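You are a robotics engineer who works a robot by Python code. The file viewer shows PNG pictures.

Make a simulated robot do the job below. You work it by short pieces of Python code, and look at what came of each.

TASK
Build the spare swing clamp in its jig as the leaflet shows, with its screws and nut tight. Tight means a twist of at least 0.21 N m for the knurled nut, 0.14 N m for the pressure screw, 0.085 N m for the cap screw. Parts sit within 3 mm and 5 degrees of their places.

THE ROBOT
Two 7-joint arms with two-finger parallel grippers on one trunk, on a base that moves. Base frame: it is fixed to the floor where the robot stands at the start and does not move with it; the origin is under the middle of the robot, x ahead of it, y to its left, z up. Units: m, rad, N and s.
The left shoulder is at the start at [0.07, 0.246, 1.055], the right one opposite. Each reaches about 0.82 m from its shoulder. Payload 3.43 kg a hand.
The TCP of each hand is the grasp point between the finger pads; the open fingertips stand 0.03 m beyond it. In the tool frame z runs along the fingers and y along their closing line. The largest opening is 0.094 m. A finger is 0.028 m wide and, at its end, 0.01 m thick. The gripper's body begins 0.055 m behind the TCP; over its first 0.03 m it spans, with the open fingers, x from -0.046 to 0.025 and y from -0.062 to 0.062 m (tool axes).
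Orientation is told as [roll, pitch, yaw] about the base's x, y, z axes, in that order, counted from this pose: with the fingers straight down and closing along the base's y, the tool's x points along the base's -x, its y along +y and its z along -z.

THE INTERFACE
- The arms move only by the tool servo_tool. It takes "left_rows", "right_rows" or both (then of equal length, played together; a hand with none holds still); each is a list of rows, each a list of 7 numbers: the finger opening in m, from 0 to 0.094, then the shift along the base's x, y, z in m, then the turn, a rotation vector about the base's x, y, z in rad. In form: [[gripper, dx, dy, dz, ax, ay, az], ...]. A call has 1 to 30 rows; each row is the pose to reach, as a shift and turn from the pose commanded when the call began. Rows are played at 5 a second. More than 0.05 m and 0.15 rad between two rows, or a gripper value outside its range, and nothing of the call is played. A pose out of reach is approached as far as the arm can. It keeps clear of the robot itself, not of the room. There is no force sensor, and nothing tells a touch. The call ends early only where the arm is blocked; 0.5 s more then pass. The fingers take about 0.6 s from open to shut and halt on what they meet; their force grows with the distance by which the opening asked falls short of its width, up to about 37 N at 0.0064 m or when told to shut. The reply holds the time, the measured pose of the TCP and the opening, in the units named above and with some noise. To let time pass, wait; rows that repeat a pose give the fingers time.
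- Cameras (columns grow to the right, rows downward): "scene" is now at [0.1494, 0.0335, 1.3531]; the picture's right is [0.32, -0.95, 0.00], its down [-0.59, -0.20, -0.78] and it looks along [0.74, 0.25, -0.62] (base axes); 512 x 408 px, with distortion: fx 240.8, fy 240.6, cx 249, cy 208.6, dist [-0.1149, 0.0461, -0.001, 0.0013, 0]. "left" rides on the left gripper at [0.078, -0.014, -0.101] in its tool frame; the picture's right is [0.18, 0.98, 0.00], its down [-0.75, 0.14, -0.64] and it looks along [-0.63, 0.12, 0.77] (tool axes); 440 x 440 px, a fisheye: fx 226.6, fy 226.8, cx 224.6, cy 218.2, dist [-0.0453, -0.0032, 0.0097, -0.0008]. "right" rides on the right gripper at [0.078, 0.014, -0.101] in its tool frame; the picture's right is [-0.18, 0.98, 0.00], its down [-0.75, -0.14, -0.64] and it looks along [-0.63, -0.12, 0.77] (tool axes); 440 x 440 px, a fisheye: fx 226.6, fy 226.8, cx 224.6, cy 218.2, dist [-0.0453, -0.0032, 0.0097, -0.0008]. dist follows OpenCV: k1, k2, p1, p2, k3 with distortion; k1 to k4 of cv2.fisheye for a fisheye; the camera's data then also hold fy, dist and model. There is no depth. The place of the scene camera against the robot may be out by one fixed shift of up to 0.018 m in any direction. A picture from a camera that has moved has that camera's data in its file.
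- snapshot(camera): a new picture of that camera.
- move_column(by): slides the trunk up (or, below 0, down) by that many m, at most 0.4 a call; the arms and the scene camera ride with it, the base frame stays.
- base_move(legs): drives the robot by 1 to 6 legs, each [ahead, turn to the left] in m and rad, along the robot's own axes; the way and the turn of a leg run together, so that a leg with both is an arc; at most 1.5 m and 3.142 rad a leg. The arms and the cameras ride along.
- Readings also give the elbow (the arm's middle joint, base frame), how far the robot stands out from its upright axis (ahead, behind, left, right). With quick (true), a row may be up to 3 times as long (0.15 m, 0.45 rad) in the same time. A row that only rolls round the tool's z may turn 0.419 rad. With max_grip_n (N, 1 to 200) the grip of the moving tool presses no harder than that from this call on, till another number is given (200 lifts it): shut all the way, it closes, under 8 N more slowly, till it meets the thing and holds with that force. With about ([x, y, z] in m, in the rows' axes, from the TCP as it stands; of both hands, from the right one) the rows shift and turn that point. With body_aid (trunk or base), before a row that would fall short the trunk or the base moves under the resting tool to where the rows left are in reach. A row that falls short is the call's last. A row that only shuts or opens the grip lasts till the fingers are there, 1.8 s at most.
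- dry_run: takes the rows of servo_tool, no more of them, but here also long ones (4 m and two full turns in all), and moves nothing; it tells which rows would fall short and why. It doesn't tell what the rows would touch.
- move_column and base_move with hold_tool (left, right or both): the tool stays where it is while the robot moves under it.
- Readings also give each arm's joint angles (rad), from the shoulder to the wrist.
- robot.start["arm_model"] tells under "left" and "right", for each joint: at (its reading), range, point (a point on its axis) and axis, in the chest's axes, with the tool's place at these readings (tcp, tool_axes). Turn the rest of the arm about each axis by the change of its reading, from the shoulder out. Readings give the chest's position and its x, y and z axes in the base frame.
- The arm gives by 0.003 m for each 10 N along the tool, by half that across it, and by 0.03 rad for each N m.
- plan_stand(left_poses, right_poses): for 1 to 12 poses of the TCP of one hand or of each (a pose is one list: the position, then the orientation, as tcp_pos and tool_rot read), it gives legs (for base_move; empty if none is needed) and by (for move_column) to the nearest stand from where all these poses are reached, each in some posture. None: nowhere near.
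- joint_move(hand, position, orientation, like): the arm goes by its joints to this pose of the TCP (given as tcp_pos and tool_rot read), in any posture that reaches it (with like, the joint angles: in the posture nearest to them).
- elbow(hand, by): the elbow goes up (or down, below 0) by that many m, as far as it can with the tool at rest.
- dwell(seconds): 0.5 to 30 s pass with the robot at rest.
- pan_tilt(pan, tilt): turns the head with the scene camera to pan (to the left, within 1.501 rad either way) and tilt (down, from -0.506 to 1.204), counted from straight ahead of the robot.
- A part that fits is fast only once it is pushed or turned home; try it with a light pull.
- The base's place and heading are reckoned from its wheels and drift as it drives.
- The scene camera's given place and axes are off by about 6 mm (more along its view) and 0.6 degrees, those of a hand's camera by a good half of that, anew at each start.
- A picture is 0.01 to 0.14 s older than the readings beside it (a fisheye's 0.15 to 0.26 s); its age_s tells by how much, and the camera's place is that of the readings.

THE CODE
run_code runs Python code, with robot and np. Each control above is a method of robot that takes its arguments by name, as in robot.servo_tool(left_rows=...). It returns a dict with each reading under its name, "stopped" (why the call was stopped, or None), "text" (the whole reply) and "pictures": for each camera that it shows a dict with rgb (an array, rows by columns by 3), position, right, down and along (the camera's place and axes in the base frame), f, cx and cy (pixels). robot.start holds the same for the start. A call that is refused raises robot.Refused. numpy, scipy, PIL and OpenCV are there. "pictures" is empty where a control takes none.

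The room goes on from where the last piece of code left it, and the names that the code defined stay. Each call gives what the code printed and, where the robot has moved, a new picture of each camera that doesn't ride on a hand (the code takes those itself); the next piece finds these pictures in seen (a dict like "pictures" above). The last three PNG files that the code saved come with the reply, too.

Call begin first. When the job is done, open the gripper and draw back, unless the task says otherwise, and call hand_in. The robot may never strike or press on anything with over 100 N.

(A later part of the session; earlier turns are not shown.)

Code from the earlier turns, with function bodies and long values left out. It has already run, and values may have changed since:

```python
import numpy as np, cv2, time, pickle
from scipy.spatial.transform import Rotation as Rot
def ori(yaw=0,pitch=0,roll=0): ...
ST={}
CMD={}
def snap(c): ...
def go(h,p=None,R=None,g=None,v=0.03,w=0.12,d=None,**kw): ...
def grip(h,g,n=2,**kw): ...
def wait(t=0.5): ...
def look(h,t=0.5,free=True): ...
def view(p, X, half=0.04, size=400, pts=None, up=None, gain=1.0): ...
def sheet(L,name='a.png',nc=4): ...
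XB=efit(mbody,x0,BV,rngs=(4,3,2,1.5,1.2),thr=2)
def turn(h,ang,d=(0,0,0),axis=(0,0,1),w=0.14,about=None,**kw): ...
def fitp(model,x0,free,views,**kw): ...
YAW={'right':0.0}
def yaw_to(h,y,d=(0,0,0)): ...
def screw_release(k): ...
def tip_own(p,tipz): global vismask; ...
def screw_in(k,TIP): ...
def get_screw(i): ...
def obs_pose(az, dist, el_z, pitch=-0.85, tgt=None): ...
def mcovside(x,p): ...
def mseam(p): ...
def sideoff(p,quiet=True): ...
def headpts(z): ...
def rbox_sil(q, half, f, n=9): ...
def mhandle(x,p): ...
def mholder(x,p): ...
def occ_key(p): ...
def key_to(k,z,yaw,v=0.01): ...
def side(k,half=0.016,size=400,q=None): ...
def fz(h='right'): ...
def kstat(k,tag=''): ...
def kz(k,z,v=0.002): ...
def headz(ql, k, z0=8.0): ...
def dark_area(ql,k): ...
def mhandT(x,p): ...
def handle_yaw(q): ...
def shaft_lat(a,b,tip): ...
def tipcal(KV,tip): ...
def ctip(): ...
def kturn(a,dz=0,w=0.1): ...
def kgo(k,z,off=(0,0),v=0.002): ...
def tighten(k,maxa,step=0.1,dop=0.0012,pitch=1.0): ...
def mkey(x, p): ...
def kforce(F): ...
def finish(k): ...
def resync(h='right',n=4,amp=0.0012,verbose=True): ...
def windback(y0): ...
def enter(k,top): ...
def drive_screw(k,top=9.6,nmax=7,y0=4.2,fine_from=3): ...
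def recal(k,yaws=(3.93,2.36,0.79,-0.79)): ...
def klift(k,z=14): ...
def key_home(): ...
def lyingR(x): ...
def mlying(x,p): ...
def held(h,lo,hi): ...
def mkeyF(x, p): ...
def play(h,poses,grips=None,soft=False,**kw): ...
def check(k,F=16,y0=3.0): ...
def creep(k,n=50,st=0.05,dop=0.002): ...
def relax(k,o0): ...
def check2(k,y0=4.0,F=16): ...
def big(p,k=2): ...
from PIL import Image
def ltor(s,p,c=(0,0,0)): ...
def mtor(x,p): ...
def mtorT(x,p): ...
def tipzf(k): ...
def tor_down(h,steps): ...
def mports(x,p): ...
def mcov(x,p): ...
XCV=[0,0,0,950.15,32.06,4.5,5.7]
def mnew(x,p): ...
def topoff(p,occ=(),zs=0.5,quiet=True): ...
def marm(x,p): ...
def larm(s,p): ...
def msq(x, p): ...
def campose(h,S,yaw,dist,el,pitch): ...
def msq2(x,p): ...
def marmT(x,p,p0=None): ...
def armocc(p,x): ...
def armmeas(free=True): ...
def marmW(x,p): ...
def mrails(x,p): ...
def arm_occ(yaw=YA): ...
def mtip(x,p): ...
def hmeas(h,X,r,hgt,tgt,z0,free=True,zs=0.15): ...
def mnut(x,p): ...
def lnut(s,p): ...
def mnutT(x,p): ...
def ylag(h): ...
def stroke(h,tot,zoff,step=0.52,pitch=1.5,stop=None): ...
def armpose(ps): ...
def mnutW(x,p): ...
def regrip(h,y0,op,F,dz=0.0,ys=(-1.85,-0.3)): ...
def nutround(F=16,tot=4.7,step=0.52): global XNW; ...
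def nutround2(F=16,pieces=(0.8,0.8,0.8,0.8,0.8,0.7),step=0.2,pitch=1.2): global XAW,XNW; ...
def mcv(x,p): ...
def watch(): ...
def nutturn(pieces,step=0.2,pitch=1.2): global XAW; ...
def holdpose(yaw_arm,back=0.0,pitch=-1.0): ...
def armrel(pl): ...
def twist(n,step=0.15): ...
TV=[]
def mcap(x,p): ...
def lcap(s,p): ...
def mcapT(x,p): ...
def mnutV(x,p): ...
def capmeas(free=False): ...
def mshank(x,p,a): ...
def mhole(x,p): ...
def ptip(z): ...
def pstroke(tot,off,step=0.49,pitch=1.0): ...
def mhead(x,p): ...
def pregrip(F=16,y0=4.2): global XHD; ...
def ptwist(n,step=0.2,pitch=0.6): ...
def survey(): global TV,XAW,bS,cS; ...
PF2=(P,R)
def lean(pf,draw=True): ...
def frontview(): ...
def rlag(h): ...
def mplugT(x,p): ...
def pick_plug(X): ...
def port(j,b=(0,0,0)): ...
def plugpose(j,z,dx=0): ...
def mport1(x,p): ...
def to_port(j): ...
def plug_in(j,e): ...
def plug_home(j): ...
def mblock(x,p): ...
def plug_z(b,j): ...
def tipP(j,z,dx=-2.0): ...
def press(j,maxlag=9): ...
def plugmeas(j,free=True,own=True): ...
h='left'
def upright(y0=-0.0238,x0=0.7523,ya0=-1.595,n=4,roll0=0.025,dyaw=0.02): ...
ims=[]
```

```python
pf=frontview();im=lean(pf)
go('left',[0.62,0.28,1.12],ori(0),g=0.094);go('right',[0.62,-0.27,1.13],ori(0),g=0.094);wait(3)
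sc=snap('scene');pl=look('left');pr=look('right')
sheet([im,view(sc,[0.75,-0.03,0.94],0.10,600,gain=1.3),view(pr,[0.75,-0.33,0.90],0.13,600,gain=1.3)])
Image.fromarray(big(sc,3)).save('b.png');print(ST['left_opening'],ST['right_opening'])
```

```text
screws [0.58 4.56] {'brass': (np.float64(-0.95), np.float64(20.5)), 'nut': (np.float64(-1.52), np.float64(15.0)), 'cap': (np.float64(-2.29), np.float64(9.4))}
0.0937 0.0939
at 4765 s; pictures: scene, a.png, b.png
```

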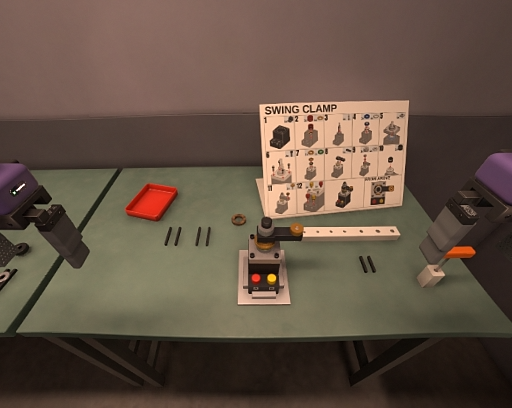

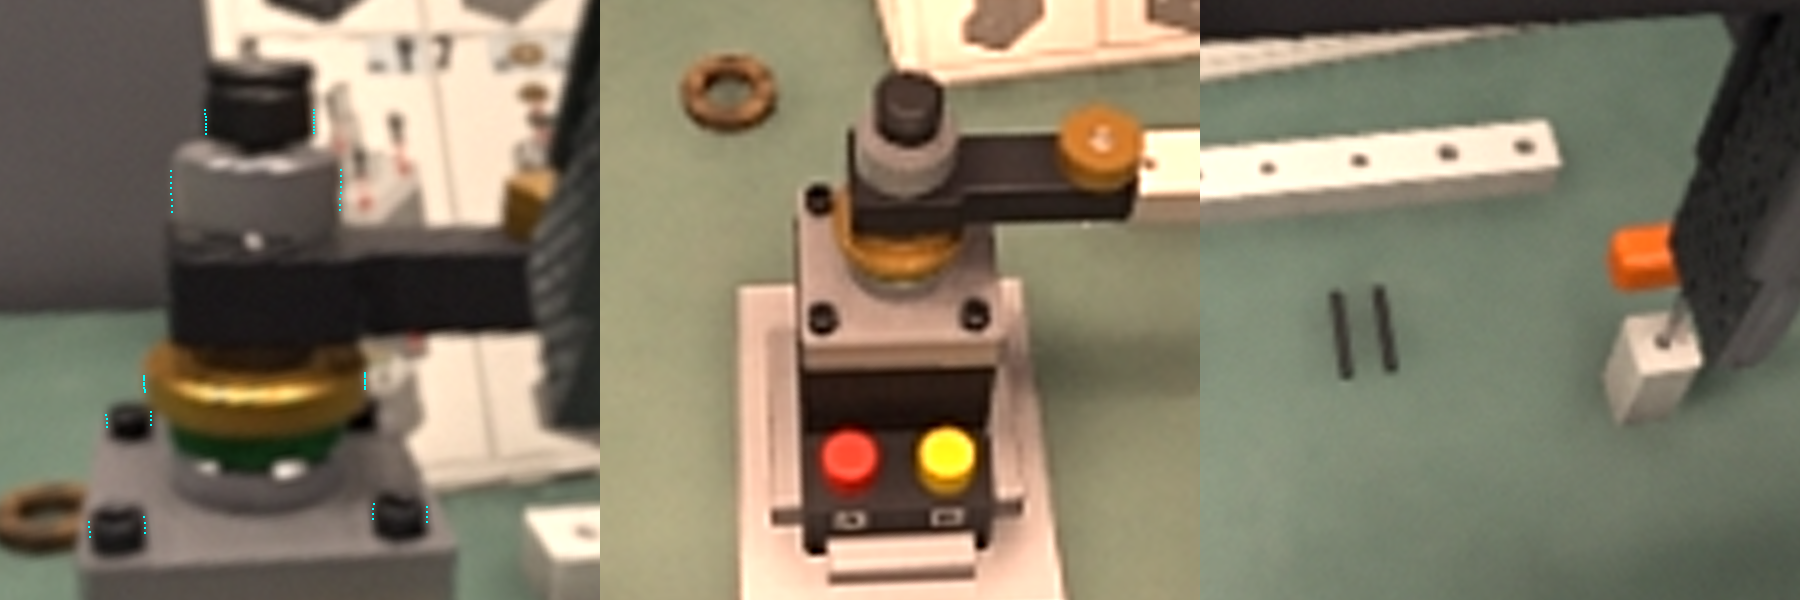

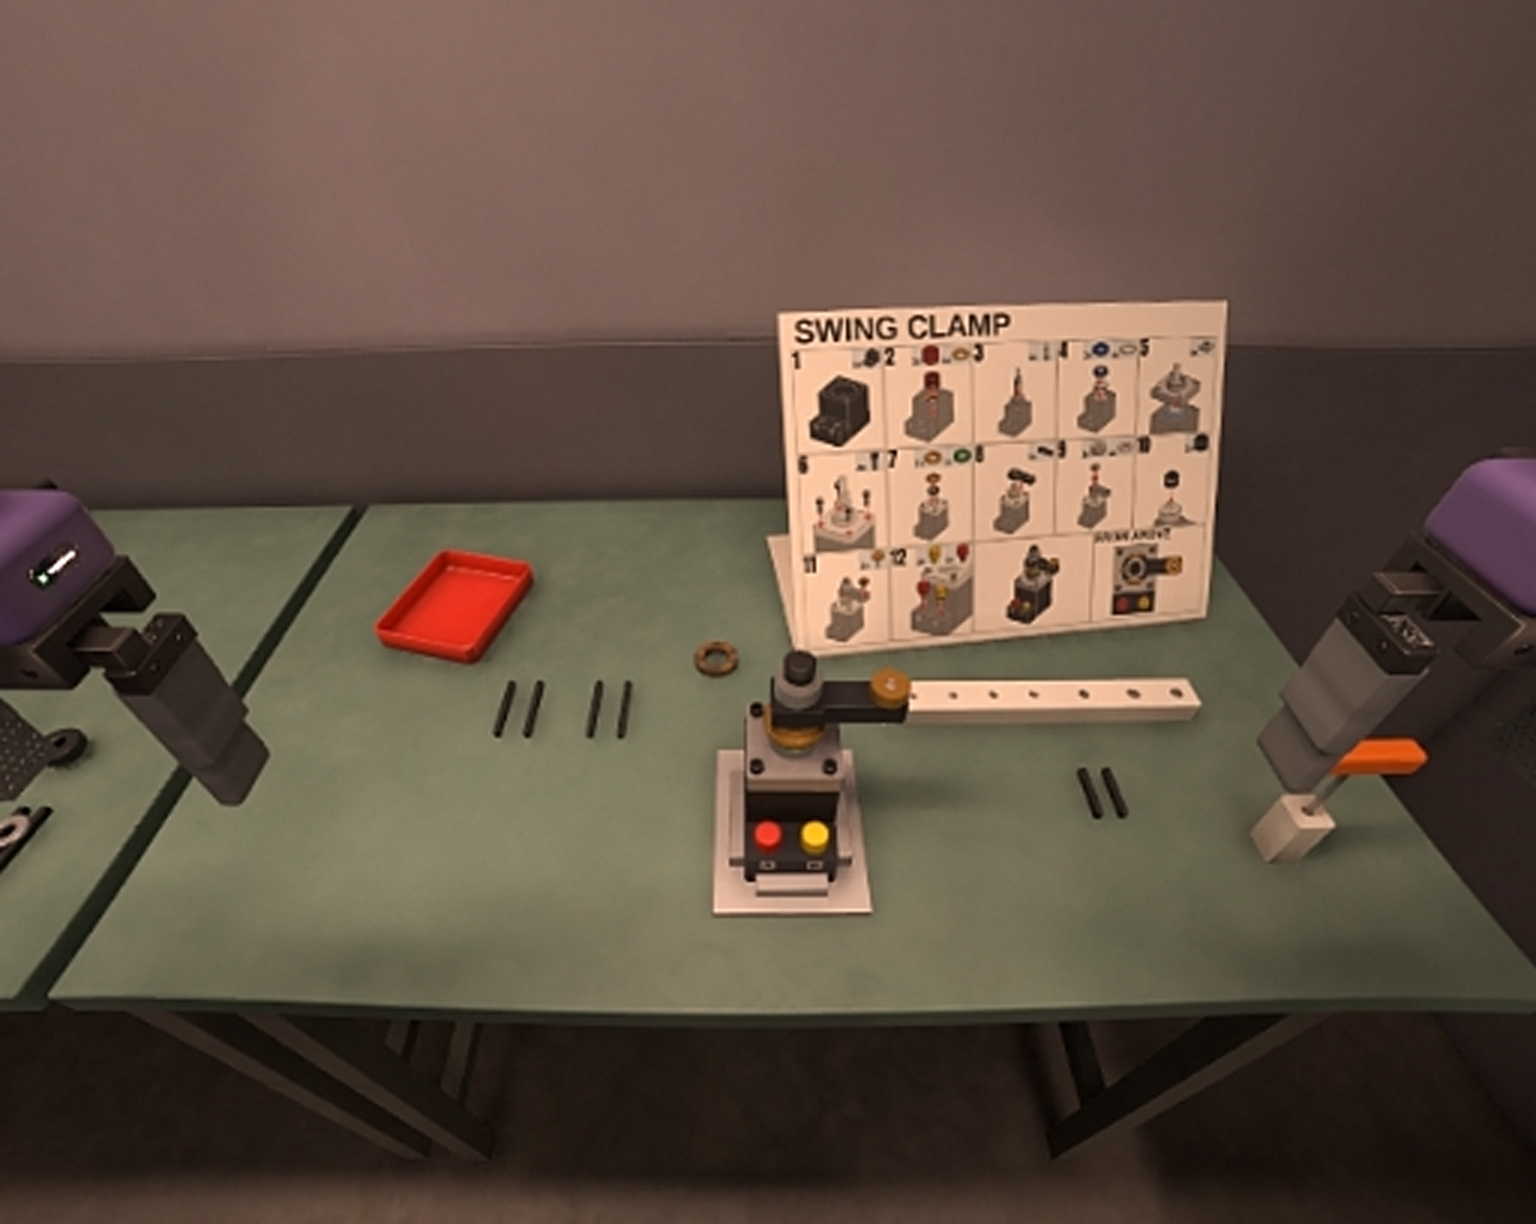

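Request:
hand_in()

```text
Handed in.
```

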